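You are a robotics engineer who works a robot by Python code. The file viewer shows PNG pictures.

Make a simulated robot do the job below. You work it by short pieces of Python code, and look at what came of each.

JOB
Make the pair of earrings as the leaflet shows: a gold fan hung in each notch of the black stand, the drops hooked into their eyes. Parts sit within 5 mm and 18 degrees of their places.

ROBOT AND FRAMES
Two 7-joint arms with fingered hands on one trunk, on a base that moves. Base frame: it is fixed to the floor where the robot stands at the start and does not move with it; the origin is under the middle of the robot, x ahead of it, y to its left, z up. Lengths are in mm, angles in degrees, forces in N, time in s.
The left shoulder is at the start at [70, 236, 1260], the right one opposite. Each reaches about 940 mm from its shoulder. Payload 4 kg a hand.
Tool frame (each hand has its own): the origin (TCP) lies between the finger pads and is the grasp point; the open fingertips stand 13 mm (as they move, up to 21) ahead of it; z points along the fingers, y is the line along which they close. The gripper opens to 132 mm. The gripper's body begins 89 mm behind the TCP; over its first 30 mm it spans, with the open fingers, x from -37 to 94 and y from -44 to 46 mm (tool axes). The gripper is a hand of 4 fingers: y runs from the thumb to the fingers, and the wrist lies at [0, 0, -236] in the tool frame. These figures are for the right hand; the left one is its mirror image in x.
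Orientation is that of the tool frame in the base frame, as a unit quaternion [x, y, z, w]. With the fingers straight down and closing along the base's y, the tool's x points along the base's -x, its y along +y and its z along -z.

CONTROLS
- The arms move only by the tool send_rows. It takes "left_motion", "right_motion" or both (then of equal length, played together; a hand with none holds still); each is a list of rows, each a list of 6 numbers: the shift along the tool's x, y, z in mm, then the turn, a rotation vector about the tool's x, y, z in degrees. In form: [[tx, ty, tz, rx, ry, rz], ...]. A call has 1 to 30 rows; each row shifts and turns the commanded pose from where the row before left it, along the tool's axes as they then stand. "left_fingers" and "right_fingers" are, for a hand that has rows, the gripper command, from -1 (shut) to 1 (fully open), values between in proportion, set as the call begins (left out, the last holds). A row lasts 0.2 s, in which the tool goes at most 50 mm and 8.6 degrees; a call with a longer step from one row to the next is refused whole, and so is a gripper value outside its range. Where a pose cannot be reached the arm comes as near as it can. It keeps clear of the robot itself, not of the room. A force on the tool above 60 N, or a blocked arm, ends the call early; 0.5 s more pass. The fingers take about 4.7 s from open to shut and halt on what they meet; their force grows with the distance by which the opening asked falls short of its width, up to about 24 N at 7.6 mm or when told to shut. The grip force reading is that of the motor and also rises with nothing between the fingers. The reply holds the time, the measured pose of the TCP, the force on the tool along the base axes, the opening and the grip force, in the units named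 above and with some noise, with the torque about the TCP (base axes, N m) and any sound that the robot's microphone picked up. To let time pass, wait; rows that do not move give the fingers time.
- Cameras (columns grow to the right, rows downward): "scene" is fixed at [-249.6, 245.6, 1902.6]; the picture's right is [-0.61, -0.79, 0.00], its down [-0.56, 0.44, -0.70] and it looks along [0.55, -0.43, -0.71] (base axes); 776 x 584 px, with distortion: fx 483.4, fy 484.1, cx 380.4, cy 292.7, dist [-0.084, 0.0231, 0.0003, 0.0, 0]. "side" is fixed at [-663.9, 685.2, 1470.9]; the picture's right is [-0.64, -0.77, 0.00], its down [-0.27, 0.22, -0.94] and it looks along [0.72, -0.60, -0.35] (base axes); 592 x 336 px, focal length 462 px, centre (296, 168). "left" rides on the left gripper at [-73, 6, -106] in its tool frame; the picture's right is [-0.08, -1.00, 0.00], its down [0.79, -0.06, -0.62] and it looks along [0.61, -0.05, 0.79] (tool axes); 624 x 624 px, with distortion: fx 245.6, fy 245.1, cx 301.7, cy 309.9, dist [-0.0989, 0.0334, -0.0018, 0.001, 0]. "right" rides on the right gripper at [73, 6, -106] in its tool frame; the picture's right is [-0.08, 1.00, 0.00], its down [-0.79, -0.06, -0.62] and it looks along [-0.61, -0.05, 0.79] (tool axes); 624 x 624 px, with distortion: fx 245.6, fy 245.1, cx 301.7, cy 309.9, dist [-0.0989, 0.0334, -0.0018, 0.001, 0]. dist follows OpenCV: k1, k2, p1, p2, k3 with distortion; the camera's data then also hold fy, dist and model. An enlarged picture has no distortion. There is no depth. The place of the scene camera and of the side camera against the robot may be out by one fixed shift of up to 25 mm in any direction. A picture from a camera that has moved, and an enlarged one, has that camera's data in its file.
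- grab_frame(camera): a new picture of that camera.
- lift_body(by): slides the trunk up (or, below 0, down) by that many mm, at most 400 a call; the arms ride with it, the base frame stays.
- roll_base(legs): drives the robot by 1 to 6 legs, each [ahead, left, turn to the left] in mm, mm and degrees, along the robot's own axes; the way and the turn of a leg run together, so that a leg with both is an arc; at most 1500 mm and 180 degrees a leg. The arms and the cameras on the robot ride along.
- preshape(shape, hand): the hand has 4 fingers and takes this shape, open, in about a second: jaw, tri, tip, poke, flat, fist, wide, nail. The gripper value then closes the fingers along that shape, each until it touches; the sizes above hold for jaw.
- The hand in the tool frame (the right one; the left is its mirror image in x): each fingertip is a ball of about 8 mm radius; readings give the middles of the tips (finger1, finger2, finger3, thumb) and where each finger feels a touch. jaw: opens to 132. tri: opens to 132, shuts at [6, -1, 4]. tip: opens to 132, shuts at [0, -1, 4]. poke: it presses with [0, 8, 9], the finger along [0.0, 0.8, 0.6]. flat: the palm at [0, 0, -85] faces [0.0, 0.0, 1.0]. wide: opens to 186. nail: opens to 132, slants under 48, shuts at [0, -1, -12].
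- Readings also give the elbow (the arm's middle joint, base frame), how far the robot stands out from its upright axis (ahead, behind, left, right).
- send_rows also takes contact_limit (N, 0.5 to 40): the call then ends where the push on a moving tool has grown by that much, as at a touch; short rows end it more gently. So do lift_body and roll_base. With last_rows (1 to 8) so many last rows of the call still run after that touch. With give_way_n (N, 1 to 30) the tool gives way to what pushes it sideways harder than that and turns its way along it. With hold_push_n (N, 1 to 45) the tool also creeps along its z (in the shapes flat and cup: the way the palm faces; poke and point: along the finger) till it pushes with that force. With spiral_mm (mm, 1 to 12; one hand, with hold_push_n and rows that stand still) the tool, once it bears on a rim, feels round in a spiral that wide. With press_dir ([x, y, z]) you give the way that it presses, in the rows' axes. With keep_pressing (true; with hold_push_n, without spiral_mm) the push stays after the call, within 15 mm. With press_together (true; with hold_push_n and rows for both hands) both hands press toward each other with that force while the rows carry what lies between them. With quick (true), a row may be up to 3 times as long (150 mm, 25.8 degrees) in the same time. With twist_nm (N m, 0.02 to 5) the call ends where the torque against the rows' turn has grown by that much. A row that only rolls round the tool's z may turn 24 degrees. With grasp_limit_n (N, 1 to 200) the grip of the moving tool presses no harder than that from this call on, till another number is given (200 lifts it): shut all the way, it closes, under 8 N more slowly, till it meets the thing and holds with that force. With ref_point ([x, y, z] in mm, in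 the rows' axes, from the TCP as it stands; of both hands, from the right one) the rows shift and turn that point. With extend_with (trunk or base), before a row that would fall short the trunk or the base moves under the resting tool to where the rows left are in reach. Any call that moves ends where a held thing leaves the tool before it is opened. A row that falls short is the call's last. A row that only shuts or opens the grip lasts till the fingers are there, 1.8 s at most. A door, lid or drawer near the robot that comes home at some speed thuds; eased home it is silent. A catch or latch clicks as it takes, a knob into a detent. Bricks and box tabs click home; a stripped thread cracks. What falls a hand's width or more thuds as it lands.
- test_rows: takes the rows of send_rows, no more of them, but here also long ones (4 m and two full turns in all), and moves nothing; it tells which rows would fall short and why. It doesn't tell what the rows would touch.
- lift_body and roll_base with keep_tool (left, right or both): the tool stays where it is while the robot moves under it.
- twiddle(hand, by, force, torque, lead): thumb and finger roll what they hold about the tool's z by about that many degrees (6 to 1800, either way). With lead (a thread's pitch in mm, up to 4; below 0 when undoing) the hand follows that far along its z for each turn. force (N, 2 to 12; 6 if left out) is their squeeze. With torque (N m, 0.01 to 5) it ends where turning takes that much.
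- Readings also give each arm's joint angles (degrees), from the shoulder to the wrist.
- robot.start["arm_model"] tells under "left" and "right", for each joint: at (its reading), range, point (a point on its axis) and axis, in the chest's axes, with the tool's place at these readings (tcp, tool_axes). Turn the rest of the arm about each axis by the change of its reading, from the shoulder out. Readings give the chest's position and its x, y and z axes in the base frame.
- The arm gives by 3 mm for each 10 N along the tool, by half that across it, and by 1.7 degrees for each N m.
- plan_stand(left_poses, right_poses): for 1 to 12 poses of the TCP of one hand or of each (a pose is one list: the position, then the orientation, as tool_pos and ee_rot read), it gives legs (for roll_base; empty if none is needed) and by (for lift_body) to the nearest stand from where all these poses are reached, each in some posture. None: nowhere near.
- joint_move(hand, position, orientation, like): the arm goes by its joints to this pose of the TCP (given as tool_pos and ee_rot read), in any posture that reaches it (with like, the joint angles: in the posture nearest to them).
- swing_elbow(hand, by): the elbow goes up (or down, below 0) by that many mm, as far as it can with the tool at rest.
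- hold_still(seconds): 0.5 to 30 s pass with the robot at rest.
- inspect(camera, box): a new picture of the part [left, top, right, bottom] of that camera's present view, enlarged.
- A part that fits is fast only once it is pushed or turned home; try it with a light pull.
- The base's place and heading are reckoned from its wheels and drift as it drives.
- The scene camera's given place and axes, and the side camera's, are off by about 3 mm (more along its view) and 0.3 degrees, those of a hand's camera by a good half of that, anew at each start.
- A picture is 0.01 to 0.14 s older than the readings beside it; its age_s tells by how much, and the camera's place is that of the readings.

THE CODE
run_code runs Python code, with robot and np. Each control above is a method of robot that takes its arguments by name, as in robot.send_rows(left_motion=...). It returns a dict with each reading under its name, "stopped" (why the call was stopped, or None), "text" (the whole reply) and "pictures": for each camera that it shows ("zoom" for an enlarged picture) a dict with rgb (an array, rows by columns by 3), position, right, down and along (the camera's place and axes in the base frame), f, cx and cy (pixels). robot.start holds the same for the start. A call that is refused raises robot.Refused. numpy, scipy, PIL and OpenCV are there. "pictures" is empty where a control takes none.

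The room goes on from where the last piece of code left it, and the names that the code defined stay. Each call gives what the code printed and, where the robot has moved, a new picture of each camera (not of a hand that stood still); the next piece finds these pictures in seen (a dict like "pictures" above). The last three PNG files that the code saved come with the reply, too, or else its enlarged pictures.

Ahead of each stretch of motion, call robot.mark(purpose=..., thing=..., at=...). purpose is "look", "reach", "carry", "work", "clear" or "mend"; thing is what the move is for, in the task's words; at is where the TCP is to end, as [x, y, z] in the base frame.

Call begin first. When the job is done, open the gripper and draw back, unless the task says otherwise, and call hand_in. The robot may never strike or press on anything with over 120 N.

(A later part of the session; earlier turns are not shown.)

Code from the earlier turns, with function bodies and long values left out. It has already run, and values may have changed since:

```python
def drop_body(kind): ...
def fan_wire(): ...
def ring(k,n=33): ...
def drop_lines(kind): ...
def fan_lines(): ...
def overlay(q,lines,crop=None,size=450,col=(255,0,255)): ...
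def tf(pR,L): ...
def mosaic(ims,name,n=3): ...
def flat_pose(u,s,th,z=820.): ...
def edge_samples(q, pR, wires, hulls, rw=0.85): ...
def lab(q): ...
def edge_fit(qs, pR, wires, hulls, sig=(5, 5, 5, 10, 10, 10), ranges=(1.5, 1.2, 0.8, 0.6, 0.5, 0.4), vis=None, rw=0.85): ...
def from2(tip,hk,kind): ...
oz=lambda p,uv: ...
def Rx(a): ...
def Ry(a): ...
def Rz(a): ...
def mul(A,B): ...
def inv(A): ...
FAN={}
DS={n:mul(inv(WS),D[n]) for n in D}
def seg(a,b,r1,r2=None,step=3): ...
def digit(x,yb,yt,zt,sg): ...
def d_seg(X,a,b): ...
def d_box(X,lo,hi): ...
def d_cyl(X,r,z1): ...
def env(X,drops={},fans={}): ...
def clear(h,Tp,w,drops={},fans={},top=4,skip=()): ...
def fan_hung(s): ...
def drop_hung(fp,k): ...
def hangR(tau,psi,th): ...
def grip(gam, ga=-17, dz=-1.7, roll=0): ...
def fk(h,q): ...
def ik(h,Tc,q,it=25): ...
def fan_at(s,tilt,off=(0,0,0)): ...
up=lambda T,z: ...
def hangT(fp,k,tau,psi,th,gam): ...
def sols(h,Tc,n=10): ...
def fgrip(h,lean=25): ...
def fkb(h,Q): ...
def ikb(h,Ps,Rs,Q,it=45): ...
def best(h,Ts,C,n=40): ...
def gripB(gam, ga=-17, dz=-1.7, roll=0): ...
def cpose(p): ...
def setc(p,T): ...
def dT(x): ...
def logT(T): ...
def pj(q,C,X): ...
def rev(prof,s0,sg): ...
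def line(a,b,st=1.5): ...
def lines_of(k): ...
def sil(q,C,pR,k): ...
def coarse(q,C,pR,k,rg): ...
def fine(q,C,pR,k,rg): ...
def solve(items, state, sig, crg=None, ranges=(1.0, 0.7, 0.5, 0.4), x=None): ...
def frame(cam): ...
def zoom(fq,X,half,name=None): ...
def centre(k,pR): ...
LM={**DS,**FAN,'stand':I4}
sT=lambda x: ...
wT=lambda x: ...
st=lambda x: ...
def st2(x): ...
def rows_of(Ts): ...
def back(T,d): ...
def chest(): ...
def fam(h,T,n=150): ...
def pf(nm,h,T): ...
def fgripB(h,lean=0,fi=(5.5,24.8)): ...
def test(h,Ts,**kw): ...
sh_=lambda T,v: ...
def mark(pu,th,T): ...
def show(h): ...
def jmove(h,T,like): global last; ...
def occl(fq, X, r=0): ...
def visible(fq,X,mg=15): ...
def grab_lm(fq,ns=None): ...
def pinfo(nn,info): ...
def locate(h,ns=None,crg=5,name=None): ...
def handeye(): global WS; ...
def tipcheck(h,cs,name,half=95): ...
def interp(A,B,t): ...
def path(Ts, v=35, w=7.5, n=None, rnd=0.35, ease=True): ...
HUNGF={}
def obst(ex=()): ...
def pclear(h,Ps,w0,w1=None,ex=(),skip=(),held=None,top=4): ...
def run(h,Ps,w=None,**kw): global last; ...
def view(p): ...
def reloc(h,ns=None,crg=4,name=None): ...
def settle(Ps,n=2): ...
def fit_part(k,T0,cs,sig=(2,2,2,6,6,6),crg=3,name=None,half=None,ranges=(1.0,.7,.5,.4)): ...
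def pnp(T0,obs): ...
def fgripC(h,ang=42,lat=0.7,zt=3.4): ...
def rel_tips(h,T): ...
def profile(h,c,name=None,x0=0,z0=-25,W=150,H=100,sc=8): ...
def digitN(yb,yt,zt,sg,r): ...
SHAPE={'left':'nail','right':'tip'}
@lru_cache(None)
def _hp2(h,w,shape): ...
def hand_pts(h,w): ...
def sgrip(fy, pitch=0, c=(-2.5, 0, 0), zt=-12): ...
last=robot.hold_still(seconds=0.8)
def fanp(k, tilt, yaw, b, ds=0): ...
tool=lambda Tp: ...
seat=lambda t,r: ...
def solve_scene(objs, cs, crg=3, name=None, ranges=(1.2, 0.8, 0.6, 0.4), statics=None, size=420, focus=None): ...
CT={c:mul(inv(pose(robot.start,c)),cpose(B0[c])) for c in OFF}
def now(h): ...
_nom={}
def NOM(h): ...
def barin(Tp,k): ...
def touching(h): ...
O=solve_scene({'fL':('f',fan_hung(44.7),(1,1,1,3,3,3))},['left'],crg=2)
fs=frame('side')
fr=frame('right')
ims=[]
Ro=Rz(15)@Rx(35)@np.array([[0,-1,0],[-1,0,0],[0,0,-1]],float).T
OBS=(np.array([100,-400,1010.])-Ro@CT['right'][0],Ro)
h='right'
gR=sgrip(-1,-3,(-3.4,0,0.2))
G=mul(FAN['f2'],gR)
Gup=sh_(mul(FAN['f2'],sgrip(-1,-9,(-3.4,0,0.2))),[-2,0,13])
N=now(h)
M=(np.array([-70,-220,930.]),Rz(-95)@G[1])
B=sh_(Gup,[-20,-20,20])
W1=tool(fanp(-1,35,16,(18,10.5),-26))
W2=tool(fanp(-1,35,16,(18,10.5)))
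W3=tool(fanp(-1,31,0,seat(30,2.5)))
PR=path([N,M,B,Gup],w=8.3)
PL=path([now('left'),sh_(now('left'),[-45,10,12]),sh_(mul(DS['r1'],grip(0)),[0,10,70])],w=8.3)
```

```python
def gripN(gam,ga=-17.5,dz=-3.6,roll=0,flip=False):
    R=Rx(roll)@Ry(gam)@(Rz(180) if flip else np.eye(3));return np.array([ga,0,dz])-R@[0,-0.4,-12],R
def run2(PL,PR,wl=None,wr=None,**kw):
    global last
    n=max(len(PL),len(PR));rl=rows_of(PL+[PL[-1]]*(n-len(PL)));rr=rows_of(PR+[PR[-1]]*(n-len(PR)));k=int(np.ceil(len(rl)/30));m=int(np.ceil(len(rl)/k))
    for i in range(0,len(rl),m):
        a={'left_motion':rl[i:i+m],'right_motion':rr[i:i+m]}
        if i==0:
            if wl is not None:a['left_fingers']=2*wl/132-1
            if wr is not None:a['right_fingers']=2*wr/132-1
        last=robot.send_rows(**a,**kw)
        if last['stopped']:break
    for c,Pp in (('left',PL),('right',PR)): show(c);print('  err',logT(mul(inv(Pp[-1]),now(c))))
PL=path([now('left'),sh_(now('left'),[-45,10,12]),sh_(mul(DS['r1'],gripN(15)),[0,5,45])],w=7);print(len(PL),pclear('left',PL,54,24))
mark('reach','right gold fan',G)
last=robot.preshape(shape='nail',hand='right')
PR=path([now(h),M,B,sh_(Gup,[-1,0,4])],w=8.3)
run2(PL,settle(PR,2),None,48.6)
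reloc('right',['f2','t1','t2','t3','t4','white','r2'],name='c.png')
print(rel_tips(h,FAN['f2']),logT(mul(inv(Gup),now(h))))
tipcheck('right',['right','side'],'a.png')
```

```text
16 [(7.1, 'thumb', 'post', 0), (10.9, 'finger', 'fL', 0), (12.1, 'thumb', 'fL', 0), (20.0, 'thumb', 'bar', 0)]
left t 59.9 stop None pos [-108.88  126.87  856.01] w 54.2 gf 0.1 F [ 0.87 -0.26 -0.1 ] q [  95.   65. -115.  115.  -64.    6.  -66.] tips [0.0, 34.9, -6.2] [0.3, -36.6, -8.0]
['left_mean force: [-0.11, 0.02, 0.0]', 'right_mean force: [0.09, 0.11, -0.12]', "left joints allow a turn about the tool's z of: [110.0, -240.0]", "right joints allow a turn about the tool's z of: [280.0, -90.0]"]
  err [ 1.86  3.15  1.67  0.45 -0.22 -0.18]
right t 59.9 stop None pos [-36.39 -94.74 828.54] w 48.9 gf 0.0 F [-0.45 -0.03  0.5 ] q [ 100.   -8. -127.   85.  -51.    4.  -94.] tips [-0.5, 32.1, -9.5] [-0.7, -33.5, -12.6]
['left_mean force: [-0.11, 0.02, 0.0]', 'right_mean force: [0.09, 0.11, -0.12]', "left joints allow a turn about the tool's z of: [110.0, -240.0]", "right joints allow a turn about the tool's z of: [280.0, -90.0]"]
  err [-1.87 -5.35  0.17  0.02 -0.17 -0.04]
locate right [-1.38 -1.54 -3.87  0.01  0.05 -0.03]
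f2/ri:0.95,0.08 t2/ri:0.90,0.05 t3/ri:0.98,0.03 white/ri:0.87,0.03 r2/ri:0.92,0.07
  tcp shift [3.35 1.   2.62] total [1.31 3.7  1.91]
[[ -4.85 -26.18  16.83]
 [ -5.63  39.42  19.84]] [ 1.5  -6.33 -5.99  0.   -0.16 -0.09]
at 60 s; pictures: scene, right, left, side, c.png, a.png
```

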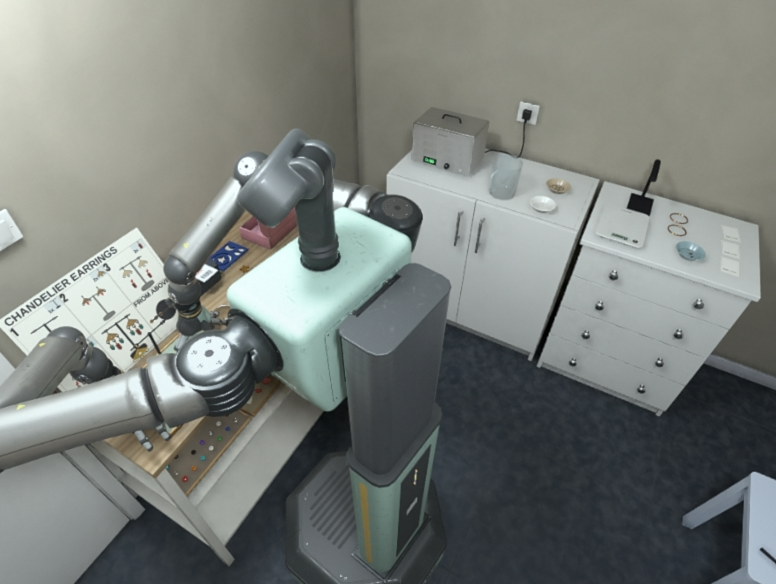

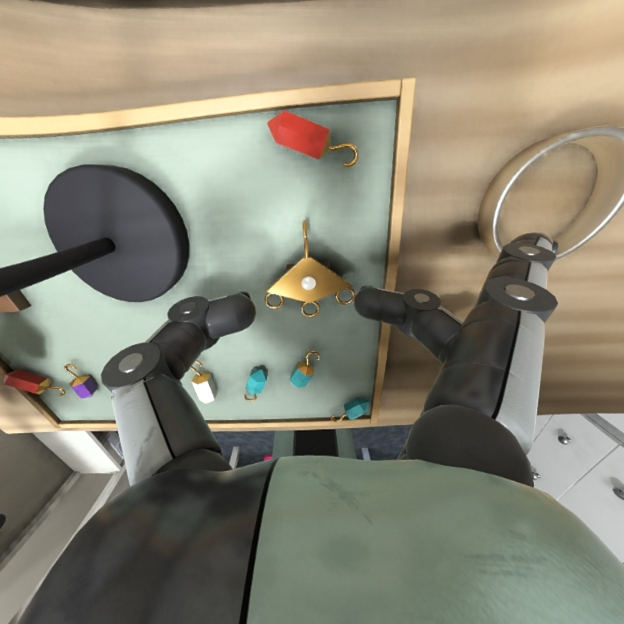

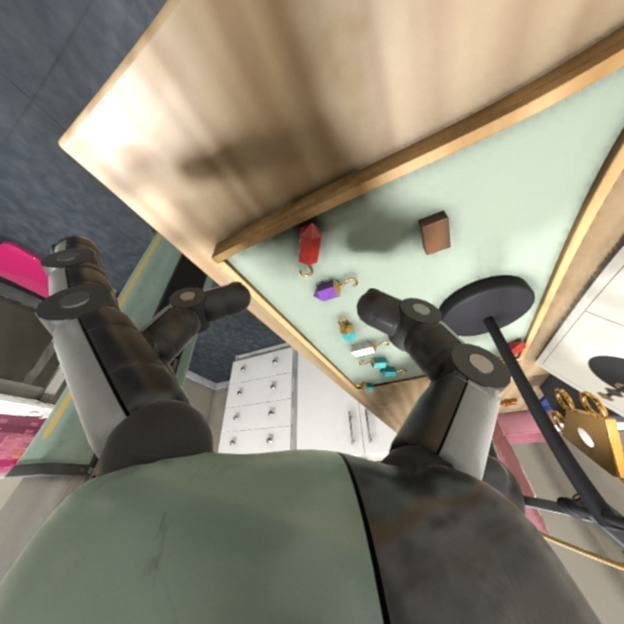

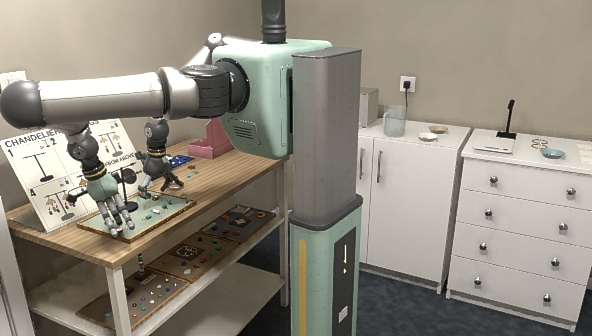

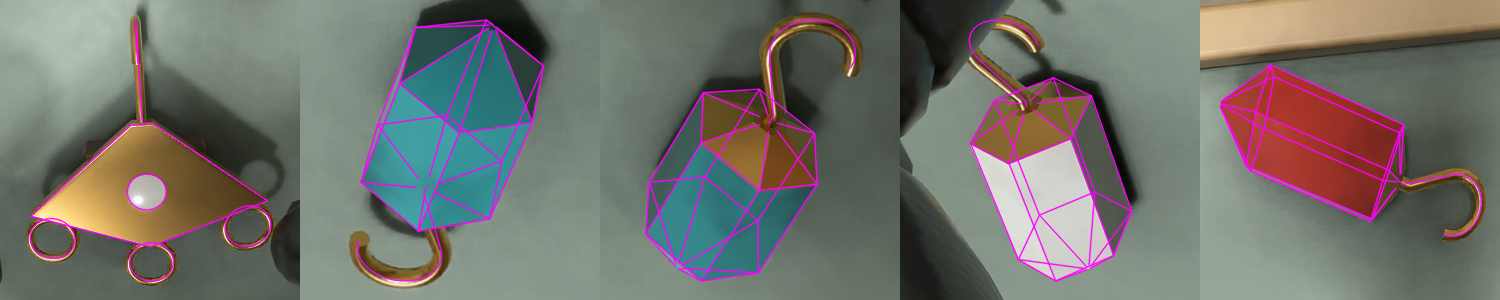

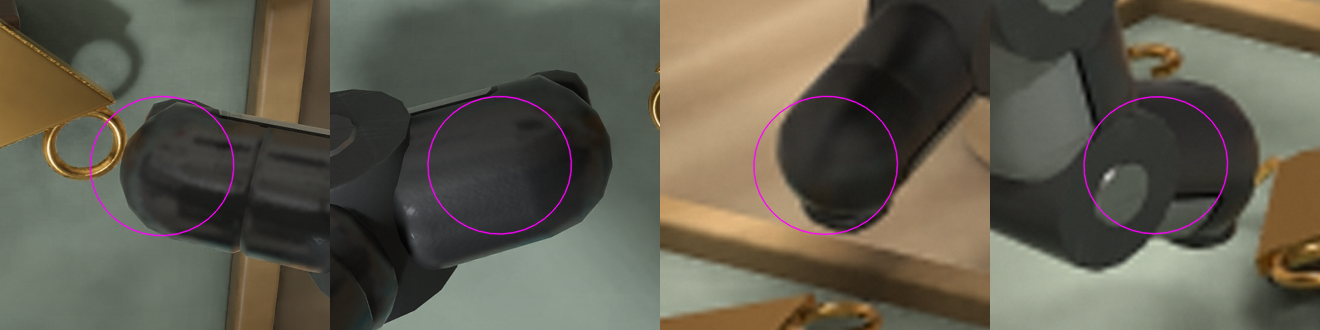

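```python
CT['right']=(CT['right'][0]+[0,-3.3,0.3],CT['right'][1])
print(rel_tips(h,FAN['f2']))
G=mul(mul(FAN['f2'],sgrip(-1,-3,(-3.8,0,0.3),zt=-11.2)),dT([0,0,0,-0.8,0,0]))
print(tf(mul(inv(FAN['f2']),G),last['right_fingertips']))
Ps=path([now(h),sh_(G,[-1,0,6]),sh_(G,[0,0,2.5])],v=6,w=3);print(len(Ps),pclear(h,Ps,48.6))
run(h,settle(Ps),grasp_limit_n=1.6)
reloc('right',['t2','t3','t4','white','r2'])
Tf=fit_part('f',FAN['f2'],['right','side'],crg=1.5);print(rel_tips(h,Tf),logT(mul(inv(G),now(h))))
tipcheck('right',['right','side'],'a.png');zoom(frame('right'),Tf[0],45,'b.png');
```

```text
[[ -4.89 -29.48  17.12]
 [ -5.67  36.12  20.14]]
[[  18.98 -100.26    1.19]
 [  -4.23  -32.36   -0.98]
 [ -26.69 -100.45   -0.5 ]
 [  -4.55   33.27    1.19]]
6 [(-0.7, 'finger', 'f2', 5), (-0.4, 'thumb', 'f2', 5), (2.2, 'palm', 'bar', 3), (4.0, 'spare', 'table', 5)]
right t 61.5 stop None pos [ -32.6  -100.96  816.89] w 48.9 gf 0.0 F [-0.22 -0.01  0.3 ] q [  96.   -9. -126.   77.  -55.   10. -100.] tips [-0.5, 32.1, -9.5] [-0.7, -33.5, -12.6]
['left_mean force: [-0.31, -0.22, 0.33]', 'right_mean force: [0.57, -0.4, 0.64]', "right joints allow a turn about the tool's z of: [290.0, -90.0]"]
  err [ 0.74  0.9  -1.56 -0.14  0.17 -0.19]
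locate right [-0.19 -0.13  1.55 -0.07 -0.24 -0.12]
t2/ri:0.82,0.05 t3/ri:0.99,0.03 r2/ri:0.90,0.03
  tcp shift [-0.85  0.79 -1.29] total [0.59 0.57 1.75]
fit f [ 0.16 -0.26  0.01 -0.01  0.    0.29]
f/ri:0.94,0.05 f/si:0.87,0.05
[[ -4.69 -32.19   1.76]
 [ -4.84  33.44   4.08]] [-0.04  0.13 -2.83  0.13  0.12 -0.14]
at 62 s; pictures: scene, right, side, a.png, b.png
```

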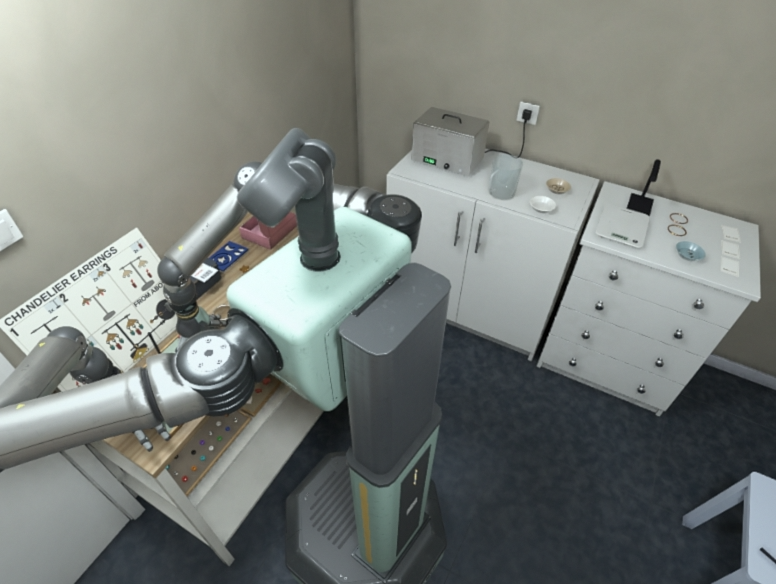

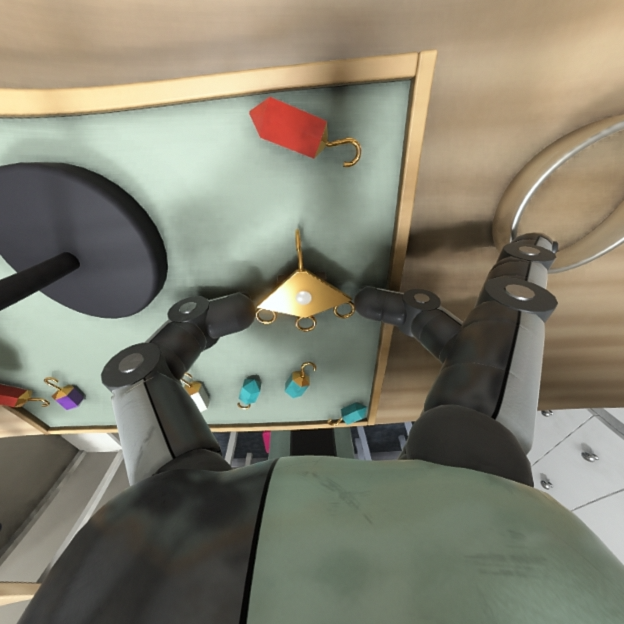

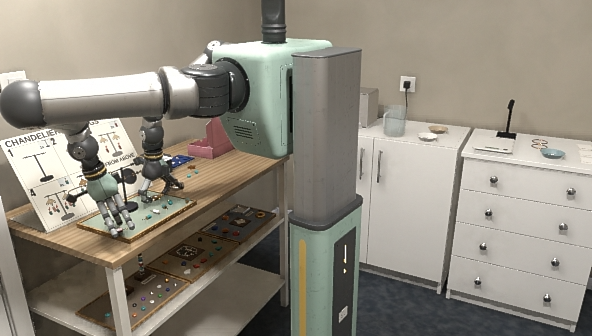

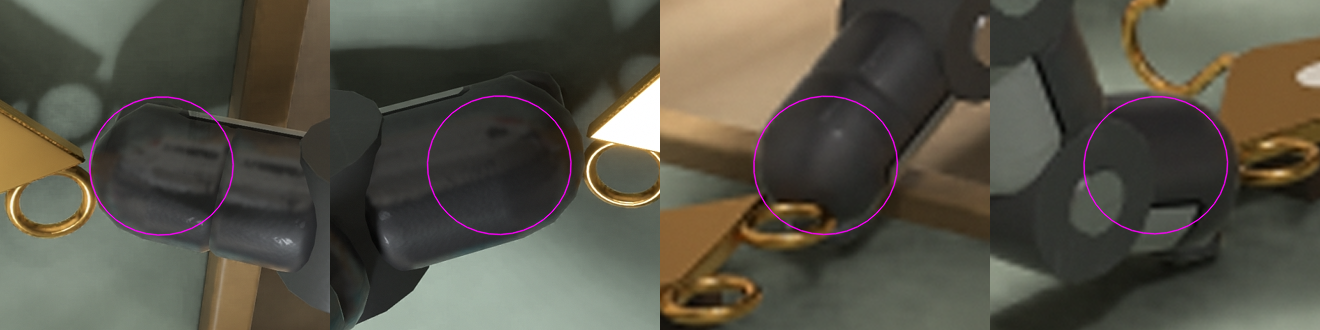

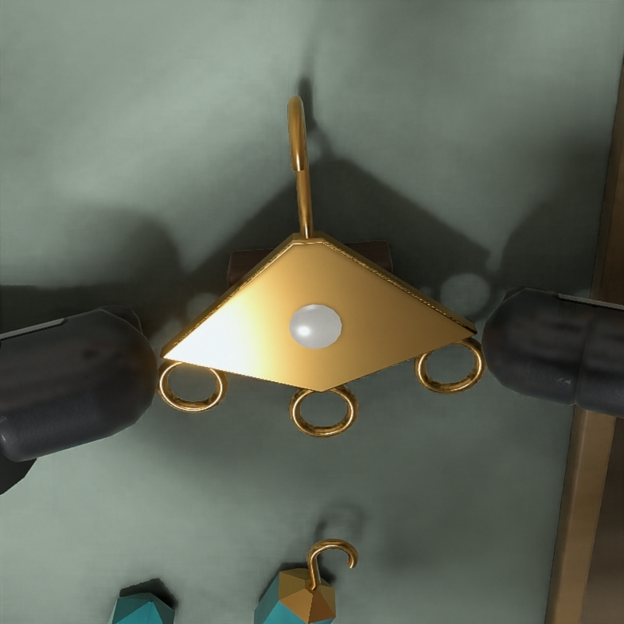

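```python
N=now(h);G=sh_(N,[1.3,0.1,-1.8])
run(h,[N,interp(N,G,.6),G])
run(h,settle([now(h)],3),0,grasp_limit_n=1.6)
reloc('right',['t2','t3','t4','white','r2'])
Tf=fit_part('f',FAN['f2'],['right','side'],crg=2,name='a.png');print(rel_tips(h,Tf),last['right_fingertips'])
```

```text
right t 62.2 stop None pos [-33.86 -99.39 814.68] w 48.9 gf 0.0 F [-0.15  0.17  0.  ] q [  96.   -9. -126.   77.  -55.   10. -100.] tips [-0.5, 32.1, -9.5] [-0.7, -33.5, -12.6]
["right joints allow a turn about the tool's z of: [290.0, -90.0]"]
  err [-1.65 -0.68 -0.99  0.11  0.01  0.06]
right t 63.2 stop None pos [-33.83 -99.39 814.67] w 46.8 gf 1.6 F [-0.15  0.17 -0.9 ] q [  96.   -9. -126.   77.  -55.   10. -100.] tips [-0.3, 29.9, -11.0] [-0.7, -33.5, -12.6]
['left_mean force: [-0.09, 0.28, 0.4]', 'right_mean force: [-0.19, -0.29, 0.03]', 'right_touch: [-, [-1.2, 22.4, -11.4], -, [-1.7, -25.7, -10.1]]', "right joints allow a turn about the tool's z of: [290.0, -90.0]"]
  err [ 0.02  0.    0.02 -0.01  0.01  0.01]
locate right [ 0.54 -0.93 -0.38  0.1   0.03 -0.04]
t2/ri:0.81,0.05 t3/ri:1.00,0.03 r2/ri:0.91,0.03
  tcp shift [ 1.13 -0.69 -0.34] total [1.78 0.15 1.98]
fit f [-0.78  0.87  0.17 -0.56  0.41  0.27]
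f/ri:0.91,0.05 f/si:0.87,0.05
[[ -2.91 -31.05   1.45]
 [ -3.21  32.35   2.99]] [[23.0, 97.6, -8.1], [-0.3, 29.9, -11.0], [-22.6, 98.3, -7.5], [-0.7, -33.5, -12.6]]
at 63 s; pictures: scene, side, a.png
```

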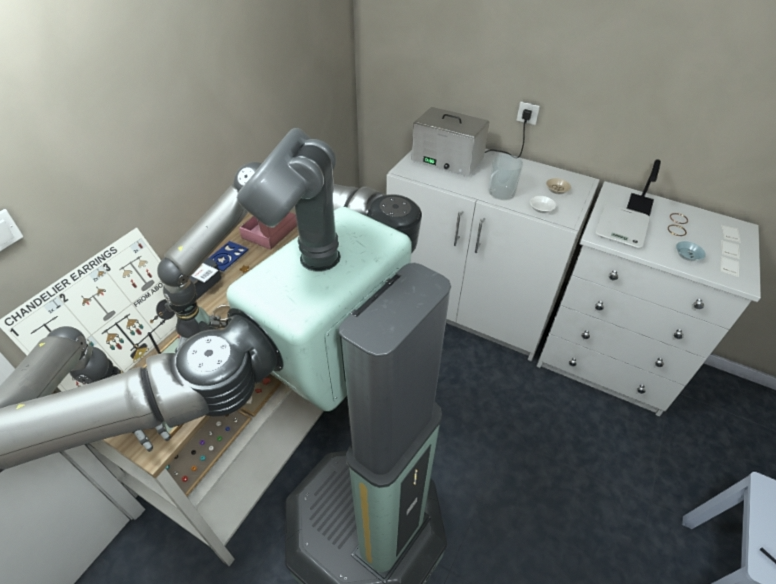

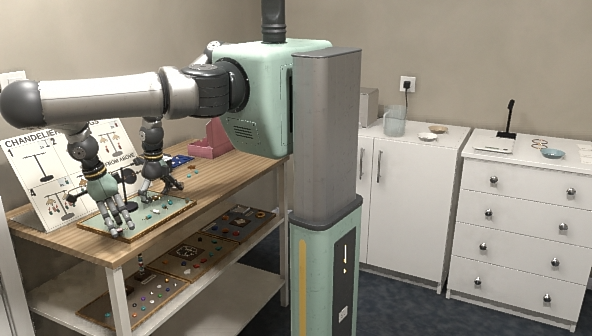

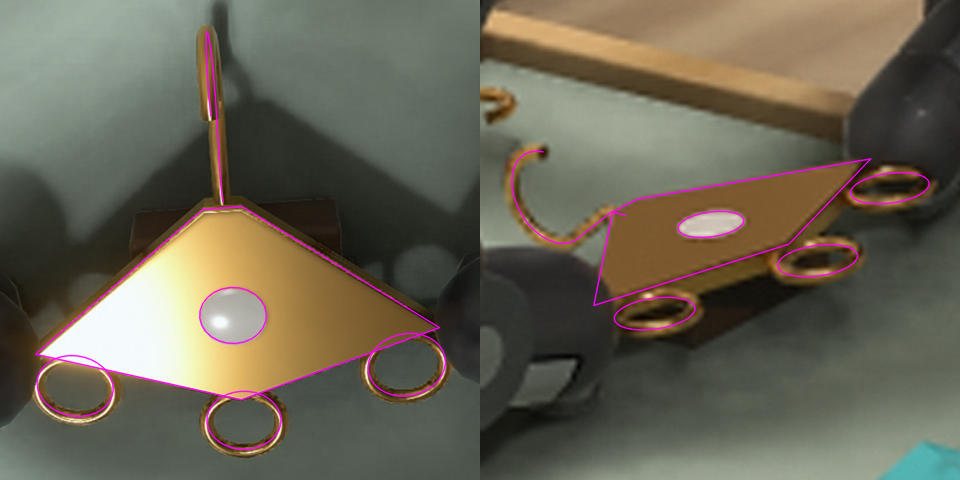

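```python
IN=mul(inv(now(h)),Tf);LM.pop('f2')
W1=tool(fanp(-1,35,16,(18,10.5),-28));W2=tool(fanp(-1,35,15,(18,10)));W3=tool(fanp(-1,31,0,seat(30,2.5)))
N=now(h);L1=(N[0]+[-3,-2,14],Ry(-8)@N[1])
Ps=path([N,L1,W1],v=25,w=6.5,rnd=.3);c=pclear(h,Ps,46,held=('f',IN));t=test(h,Ps[1:]+[W2,W3]);print(len(Ps),c,t)
if c[0][0]>2 and t.startswith('every'):
    mark('carry','right gold fan',W3);run(h,settle(Ps))
    O=solve_scene({'fR':('f',mul(now(h),IN),(2,2,2,4,4,4))},['right','side'],name='a.png');print(rel_tips(h,O['fR']),logT(IN),logT(mul(inv(now(h)),O['fR'])),barin(O['fR'],-1))
```

```text
12 [(2.6, 'part', 'floor', 0), (2.6, 'spare', 'table', 0), (3.2, 'thumb', 'floor', 0), (3.8, 'palm', 'bar', 0)] every row is in reach
right t 65.9 stop None pos [ 10.05 -73.84 923.08] w 46.8 gf 1.8 F [-0.16 -0.37  0.1 ] q [ 104.   -4. -132.  111.  -37.  -59.  -99.] tips [-0.3, 29.9, -11.0] [0.7, -33.2, -12.1]
['left_mean force: [0.04, 0.12, 0.03]', 'right_mean force: [0.04, -0.08, -0.3]', 'right_touch: [-, [-2.2, 23.5, -11.1], -, [-1.3, -25.2, -10.7]]', "right joints allow a turn about the tool's z of: [350.0, -50.0]"]
  err [-0.4   2.66  4.65 -0.17  0.21  0.07]
r1/ri:0.99,0.03 r2/ri:0.72,0.08 stand/ri:0.41,0.05 stand/ri:0.52,0.03 stand/ri:0.42,0.03 stand/si:0.73,0.05 stand/si:0.66,0.05 stand/si:0.20,0.05 fR/ri:0.92,0.06 fR/si:0.40,0.05
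  right [-3.12  0.7   2.49 -0.05  0.11  0.14] total [-0.82  0.18  3.23]
  fR [0.25 1.18 3.22 0.12 2.03 0.18]
[[ -2.64 -30.74   1.72]
 [ -1.46  32.36   2.88]] [   2.41   -1.16   -9.38 -179.87    0.29   -5.75] [   2.02   -0.85   -9.06 -179.74    0.41   -8.75] ('bar at u,n', array([17.27, 12.83]), 'ds', np.float64(-29.46), 'yaw', np.float64(16.0))
at 66 s; pictures: scene, right, side, a.png
```

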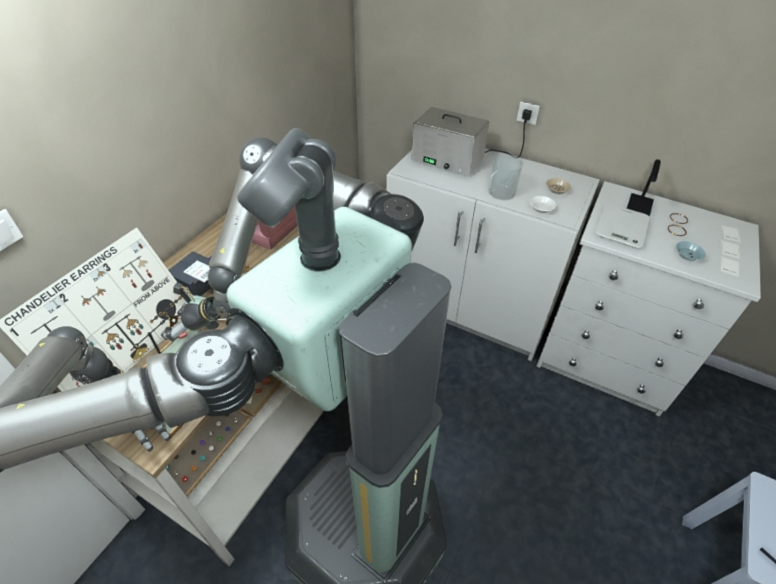

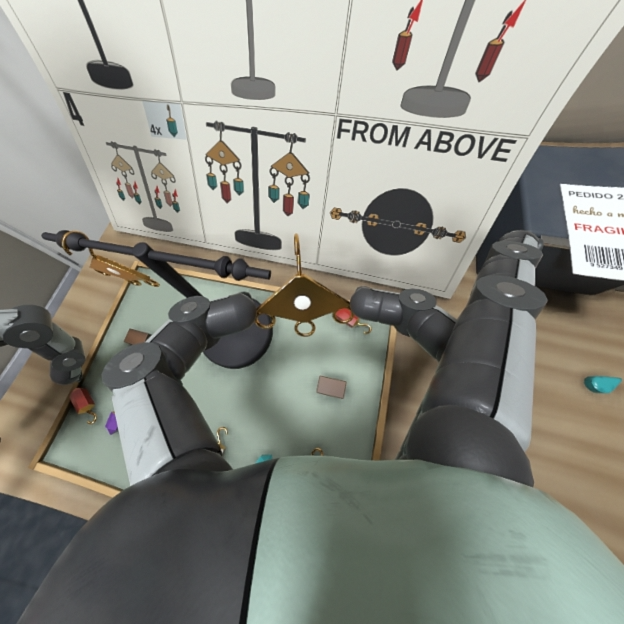

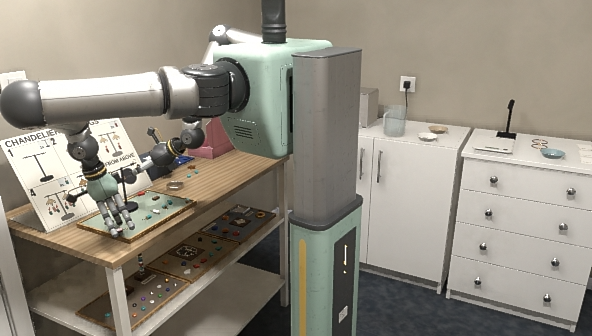

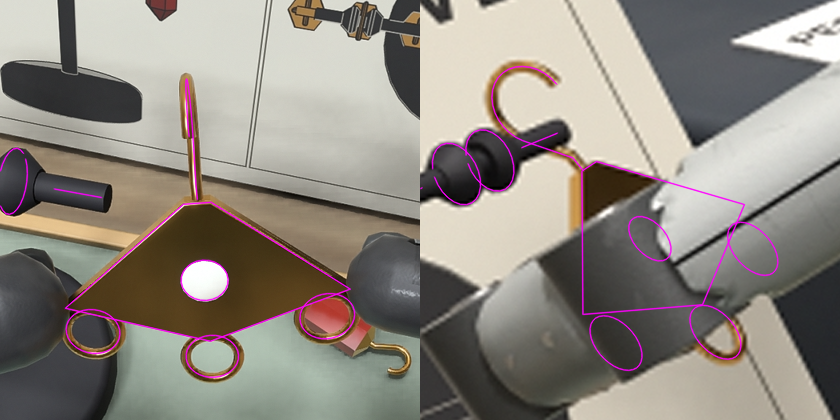

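```python
IN=mul(inv(now(h)),O['fR'])
Ps=path([now(h),tool(fanp(-1,35,15,(18,10)))],v=11);print(pclear(h,Ps,46,held=('f',IN)))
run(h,settle(Ps,1))
O=solve_scene({'fR':('f',mul(now(h),IN),(2,2,2,2,2,2))},['right','side'],crg=2.5);b=barin(O['fR'],-1);print(logT(mul(inv(now(h)),O['fR'])),b)
if abs(b[3])<3 and np.linalg.norm(b[1]-[18,10])<3:
    IN=mul(inv(now(h)),O['fR'])
    Ps=path([now(h),tool(fanp(-1,35,12,(20.3,3.6))),tool(fanp(-1,32,2,(26,0.2)))],v=3.5,w=3.5);t=test(h,Ps[1:]);print(len(Ps),pclear(h,Ps,46),t)
    if t.startswith('every'):
        run(h,settle(Ps,1))
        O=solve_scene({'fR':('f',mul(now(h),IN),(2,2,2,2,2,2))},['right','side'],name='a.png',crg=2.5);print(logT(mul(inv(now(h)),O['fR'])),barin(O['fR'],-1))
```

```text
[(3.4, 'part', 'bar', 5), (6.6, 'thumb', 'post', 5), (10.9, 'thumb', 'bar', 1), (16.0, 'finger', 'bar', 5)]
right t 67.2 stop None pos [  2.84 -43.07 927.28] w 46.8 gf 1.6 F [ 0.22  0.01 -0.  ] q [ 100.   -7. -127.  107.  -46.  -61.  -95.] tips [-0.3, 29.9, -11.0] [0.7, -33.2, -12.1]
['right_touch: [-, [-2.1, 23.0, -11.9], -, [-1.7, -24.8, -10.8]]', "right joints allow a turn about the tool's z of: [360.0, -40.0]"]
  err [-0.7  -1.73 -2.08  0.02 -0.31  0.3 ]
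stand/ri:0.45,0.05 stand/ri:0.39,0.05 stand/ri:0.34,0.06 stand/si:0.75,0.05 stand/si:0.69,0.05 stand/si:0.20,0.06 fR/ri:0.87,0.07 fR/si:0.38,0.04
  right [ 1.45 -1.49 -2.15 -0.34  0.33 -0.2 ] total [ 1.08 -0.4   1.79]
  fR [-0.68 -1.65 -1.52 -0.17  0.01  0.09]
[   2.25   -0.83   -9.5  -179.64    0.41   -8.12] ('bar at u,n', array([19.48,  9.62]), 'ds', np.float64(0.04), 'yaw', np.float64(14.8))
8 [(7.3, 'thumb', 'post', 0), (15.1, 'thumb', 'bar', 1), (16.0, 'finger', 'bar', 2), (20.0, 'thumb', 'fL', 7)] every row is in reach
right t 69.1 stop stopped in row 8 (right hand): the held thing left the tool; the commanded pose is now the measured one pos [ -5.62 -48.7  925.35] w 39.1 gf 0.1 F [-0.12  0.49 -0.3 ] q [  94.  -20. -124.   98.  -85.  -60.  -55.] tips [-0.3, 26.9, -11.2] [0.2, -30.8, -11.7]
["right joints allow a turn about the tool's z of: [230.0, -120.0]", 'stopped in row 8 (right hand): the held thing left the tool; the commanded pose is now the measured one']
  err [ 0.16  3.04 -0.24  0.    0.16  0.07]
stand/ri:0.39,0.05 stand/ri:0.40,0.05 stand/ri:0.16,0.11 stand/si:0.71,0.05 stand/si:0.66,0.03 stand/si:0.20,0.06 fR/ri:0.31,0.1 fR/si:0.28,0.16
  right [ 0.02 -1.83  0.79 -0.   -0.02 -0.01] total [-1.39 -3.05  2.74]
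  fR [-1.46  2.64 -2.1   0.76  0.6   0.78]
[  -0.09   -5.28   -7.15 -178.78    1.58   -9.05] ('bar at u,n', array([27.33,  2.25]), 'ds', np.float64(-0.09), 'yaw', np.float64(3.0))
at 69 s; pictures: scene, right, side, a.png
```

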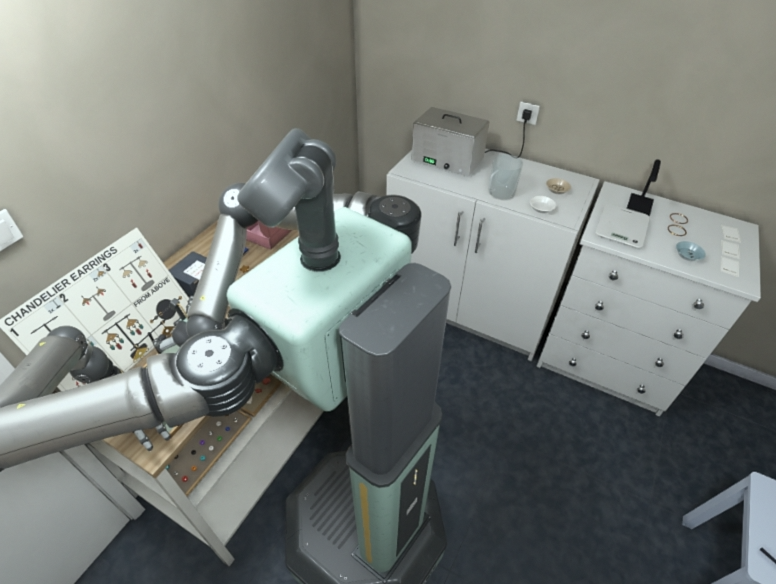

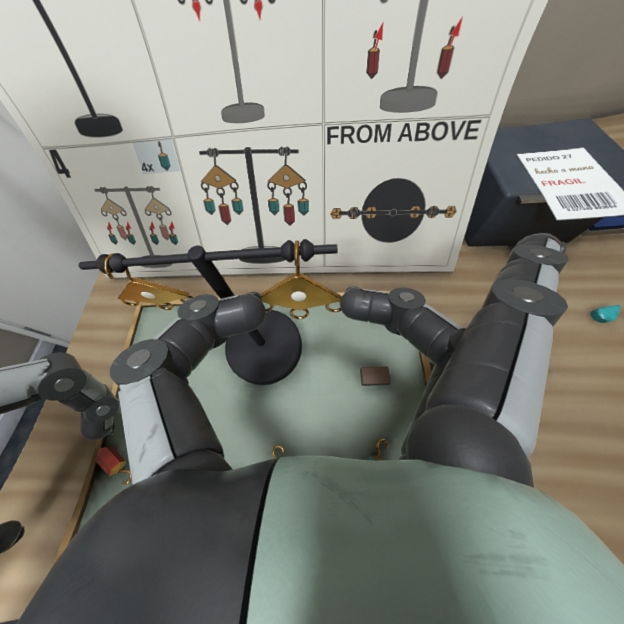

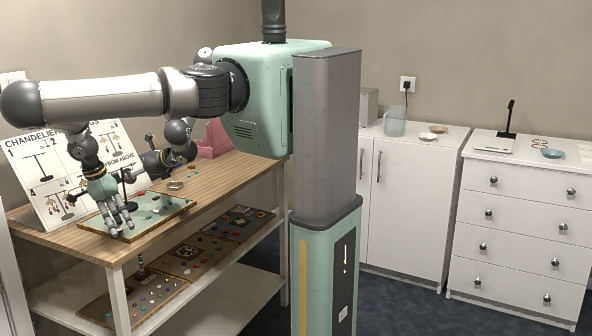

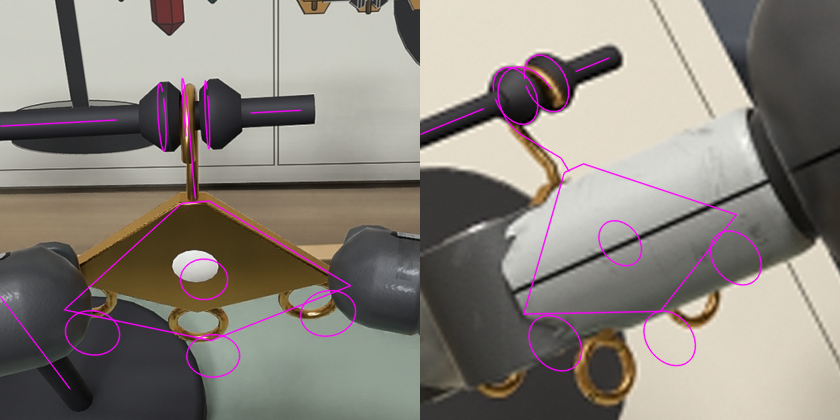

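```python
O=solve_scene({'fR':('f',fan_hung(-44.6),(1,1,3,5,8,5))},['right','side'],crg=4,name='b.png');HUNGF['fR']=O['fR'];print(barin(O['fR'],-1),logT(mul(inv(fan_hung(-44.6)),O['fR'])))
N=now(h);A=(N[0]+[-28,-4,8],Rz(8)@Ry(6)@N[1])
OBS=(np.array([85,-400,1010.])-Ro@CT['right'][0],Ro)
M=(np.array([-90,-200,970.]),interp(A,OBS,.5)[1])
P1=path([N,A,M,OBS],rnd=.3);t=test(h,P1[1:]);c=pclear(h,P1[:4],39,47)+pclear(h,P1[3:],47,132);print(len(P1),t,c,[p[0].round() for p in P1[:5]])
```

```text
stand/ri:0.40,0.04 stand/ri:0.42,0.05 stand/ri:0.13,0.05 stand/si:0.74,0.05 stand/si:0.67,0.05 stand/si:0.19,0.05 fR/ri:0.65,0.08 fR/si:0.46,0.07
  right [-0.06  2.72  0.52 -0.01  0.08 -0.21] total [-1.6  -0.31  3.27]
  fR [ 0.2   0.24 -0.8  -0.29  0.12 -0.03]
('bar at u,n', array([28.6 ,  0.32]), 'ds', np.float64(0.23), 'yaw', np.float64(-0.3)) [ 0.2   0.24 -0.8  -0.29  0.12 -0.03]
20 every row is in reach [(9.0, 'finger', 'fR', 0), (9.8, 'thumb', 'fR', 0), (9.8, 'thumb', 'post', 0), (16.7, 'thumb', 'bar', 0), (26.7, 'thumb', 'leaflet', 16), (39.0, 'thumb', 'fR', 0), (40.5, 'thumb', 'bar', 0), (52.4, 'thumb', 'post', 0)] [array([ -6., -48., 927.]), array([-15., -49., 929.]), array([-32., -57., 935.]), array([-42., -75., 940.]), array([-50., -94., 945.])]
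at 72 s; pictures: scene, right, side, b.png
```

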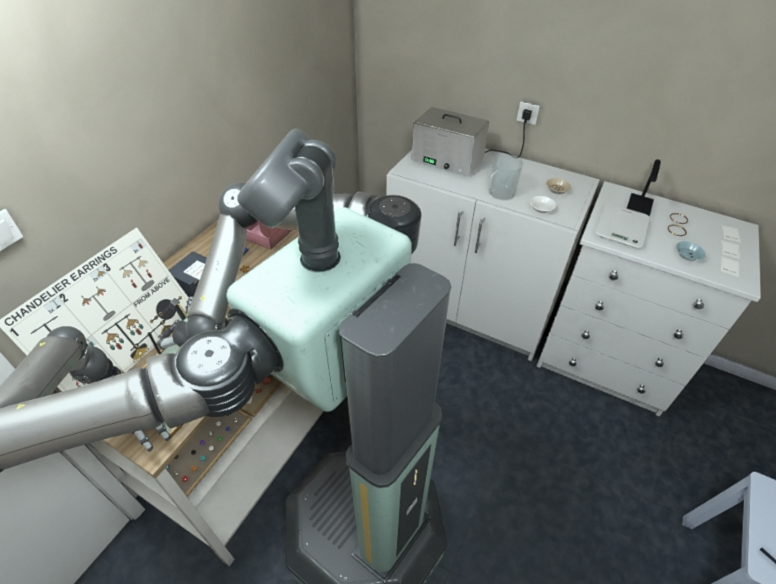

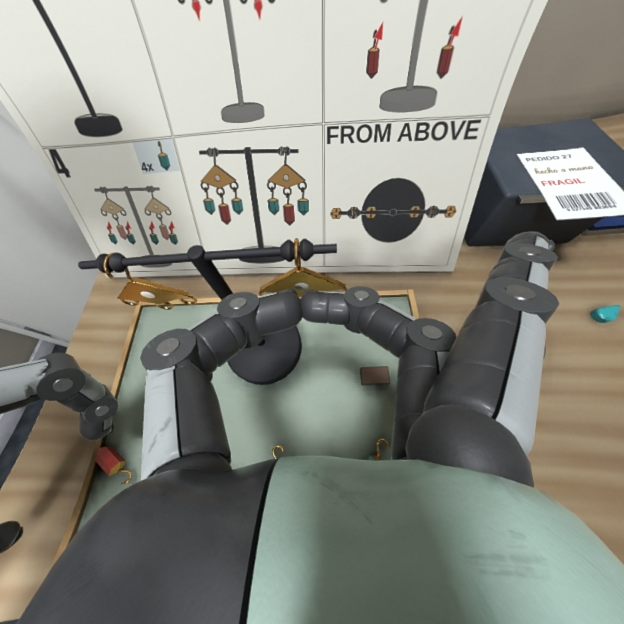

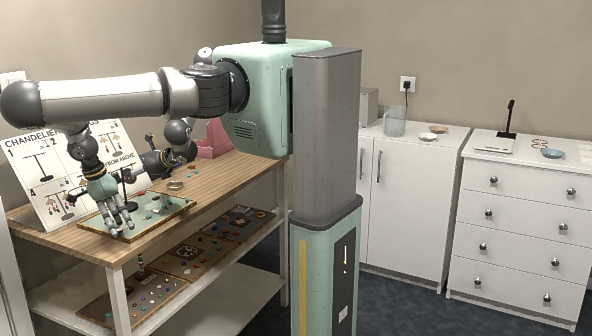

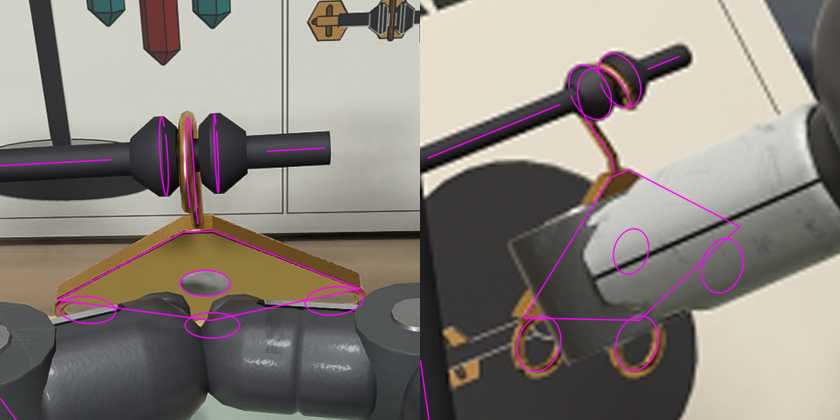

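```python
_nom.clear()
def NOM(h): return cpose(robot.grab_frame(camera=h)['pictures'][h]) if True else None
_cache={}
def NOM(h):
    key=(last['time'],CELL[0])
    if _cache.get(h,(None,))[0]!=key: _cache[h]=(key,cpose(robot.grab_frame(camera=h)['pictures'][h]))
    return _cache[h][1]
CELL=[0]
def new(): CELL[0]+=1
reloc('left',['r1','purple','t1','white','t2'])
h='left';g_=gripN(15,ga=-17.5,dz=-4.3);G=mul(DS['r1'],g_);print(clear(h,G,20,*obst(['r1']),top=6))
P1=path([now('right'),A,M,OBS],rnd=.3,n=23);PL=path([now(h),sh_(G,[0,0,12])],n=12);print(pclear(h,PL,54,21),pclear('right',P1,0,132))
mark('reach','red drop',G)
run2(PL,settle(P1),21,132)
reloc('left',['r1','purple','t1','white','t2']);print(rel_tips(h,DS['r1']))
tipcheck('left',['left','side'],'a.png')
```

```text
locate left [ 1.49  0.1  -1.02 -0.06  0.04 -0.04]
r1/le:0.94,0.03 purple/le:0.98,0.08 t1/le:0.99,0.05 white/le:0.93,0.1 t2/le:0.95,0.04
  tcp shift [ 1.71 -0.17  0.78] total [-0.41 -0.09  1.86]
[(-5.3, 'spare', 'table'), (1.3, 'finger', 'rim'), (1.5, 'finger', 'floor'), (1.9, 'thumb', 'floor'), (10.8, 'finger', 'table'), (11.2, 'thumb', 'table')]
[(6.7, 'spare', 'table', 12), (8.3, 'finger', 'r1', 12), (8.9, 'thumb', 'r1', 12), (12.0, 'finger', 'rim', 12)] [(5.8, 'thumb', 'fR', 0), (6.9, 'finger', 'fR', 0), (14.5, 'thumb', 'bar', 0), (15.2, 'finger', 'bar', 0)]
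left t 77.9 stop None pos [-104.13  122.54  826.37] w 21.5 gf 0.1 F [ 0.2 -0.3 -0.3] q [  91.   63. -116.  112.  -60.    4.  -68.] tips [0.3, 19.0, -11.1] [0.2, -20.0, -11.7]
['left_mean force: [0.09, -0.03, -0.02]', 'right_mean force: [0.01, -0.05, -0.01]', "left joints allow a turn about the tool's z of: [110.0, -240.0]", "right joints allow a turn about the tool's z of: [260.0, -140.0]"]
  err [-0.49 -0.51 -1.68  0.21  0.08  0.26]
right t 77.9 stop None pos [  55.39 -280.23  967.78] w 132.2 gf 0.0 F [-0.2  0.3  0.3] q [  95.   19. -109.   51.  -70.   49.  -76.] tips [0.4, 74.7, 5.1] [0.8, -76.2, 3.8]
['left_mean force: [0.09, -0.03, -0.02]', 'right_mean force: [0.01, -0.05, -0.01]', "left joints allow a turn about the tool's z of: [110.0, -240.0]", "right joints allow a turn about the tool's z of: [260.0, -140.0]"]
  err [-2.83  2.1  -0.36  0.31 -0.2   0.18]
locate left [ 0.72 -0.46  0.75 -0.04 -0.14 -0.21]
r1/le:0.91,0.03 t1/le:0.97,0.03 white/le:0.97,0.12 t2/le:0.92,0.07
  tcp shift [ 0.13 -0.51 -0.76] total [-1.03 -1.07  1.04]
[[-17.62  18.4  -16.23]
 [-17.75 -20.6  -16.8 ]]
at 78 s; pictures: scene, right, left, side, a.png
```

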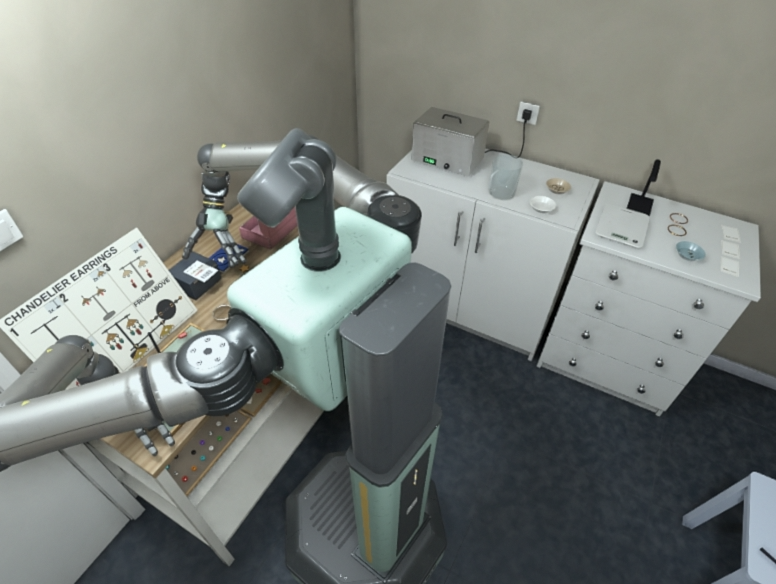

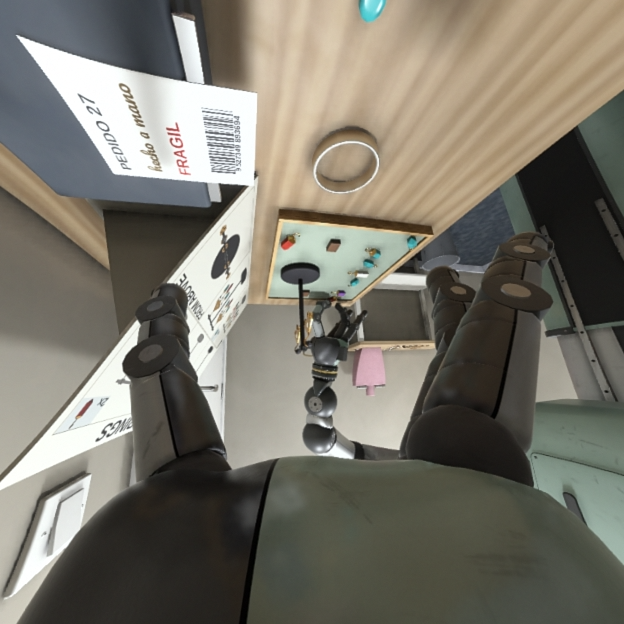

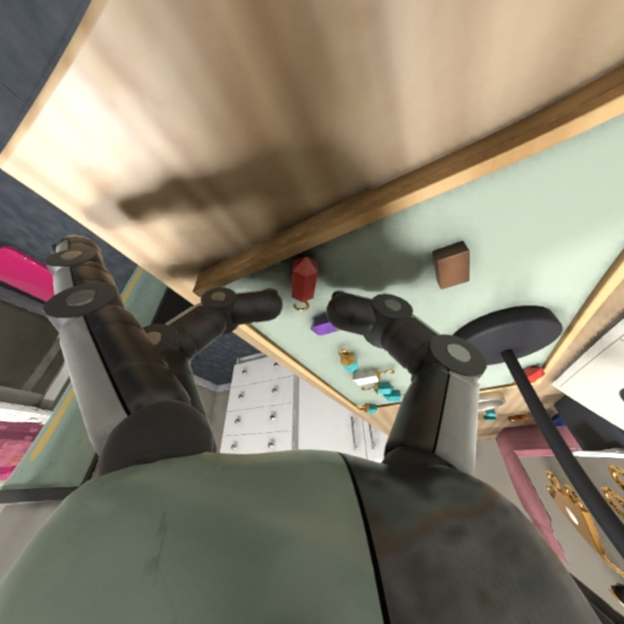

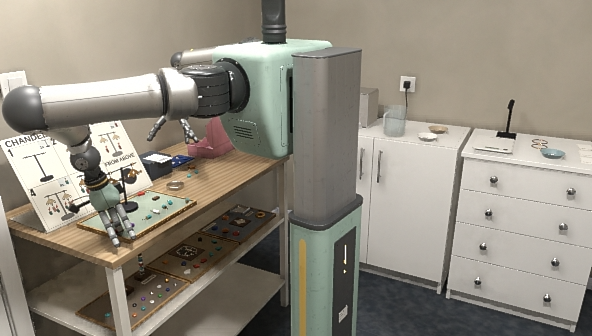

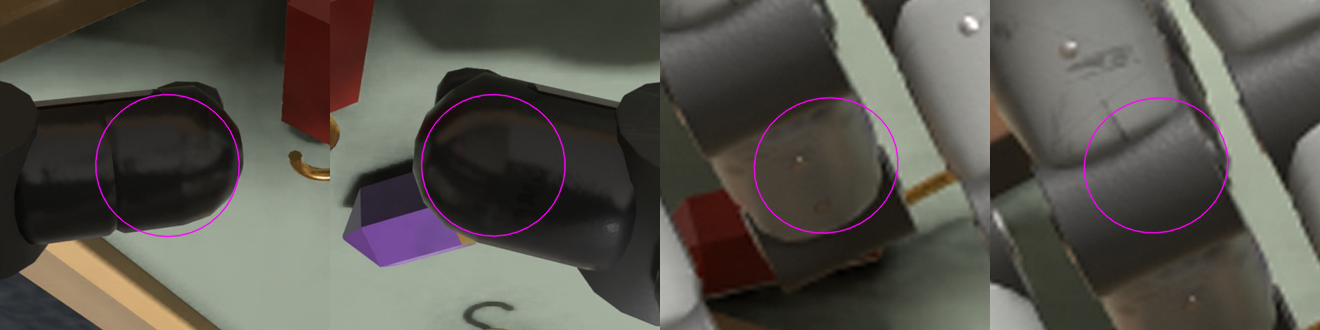

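```python
new();G=mul(DS['r1'],gripN(15,ga=-17.5,dz=-3.9))
run(h,settle(path([now(h),G],v=5),1),contact_limit=3.5)
reloc('left',['r1','purple','t1','white','t2']);rt=rel_tips(h,DS['r1']);print(rt)
if np.abs(rt[:,0].mean()+17.5)<2 and rt[:,2].mean()>-5:
    run(h,settle([now(h)],5),0,grasp_limit_n=3)
    Td=fit_part('r',DS['r1'],['left'],crg=2.5,name='a.png');print(rel_tips(h,Td),last['left_fingertips'])
    zoom(frame('left'),centre('r',Td),30,'b.png')
```

```text
left t 79.3 stop None pos [-102.23  121.25  811.7 ] w 21.6 gf 0.1 F [ 0.06 -0.89  0.2 ] q [  89.   62. -116.  111.  -58.    4.  -68.] tips [0.3, 19.0, -11.1] [0.2, -20.0, -11.7]
['left_touch: [-, [-4.9, 29.5, -7.0], -, [-5.6, -13.5, -2.9]]', "left joints allow a turn about the tool's z of: [110.0, -240.0]"]
  err [-1.04 -2.78  0.55  0.1   0.06 -0.31]
locate left [-1.76  0.87  0.08 -0.16 -0.12 -0.04]
r1/le:0.90,0.04 purple/le:0.74,0.05 t1/le:0.96,0.03 white/le:0.95,0.13 t2/le:0.87,0.05
  tcp shift [-2.17  0.23  0.96] total [-0.9  -0.41  1.98]
[[-16.82  18.55  -3.3 ]
 [-17.25 -20.45  -3.81]]
left t 81.1 stop None pos [-104.59  121.69  812.65] w 9.2 gf 2.9 F [-0.17 -0.15  0.7 ] q [  89.   62. -116.  111.  -58.    4.  -68.] tips [0.4, 12.1, -11.0] [-0.3, -15.6, -11.5]
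['left_mean force: [0.1, -0.02, 1.1]', 'left_touch: [[-26.2, 93.3, 3.5], [-0.8, 5.7, -8.2], -, [-2.1, -8.2, -8.0]]', 'right_mean force: [-0.06, -0.09, 0.29]', "left joints allow a turn about the tool's z of: [110.0, -240.0]"]
  err [-0.07  0.28 -0.01 -0.04 -0.01 -0.01]
fit r [ 0.46 -1.61  0.35 -0.41 -0.13 -0.91]
r/le:0.75,0.03
[[-17.48  13.51  -3.47]
 [-17.97 -14.2   -3.91]] [[-23.2, 93.4, -4.2], [0.4, 12.1, -11.0], [23.6, 93.0, -3.7], [-0.3, -15.6, -11.5]]
at 81 s; pictures: scene, left, side, a.png, b.png
```

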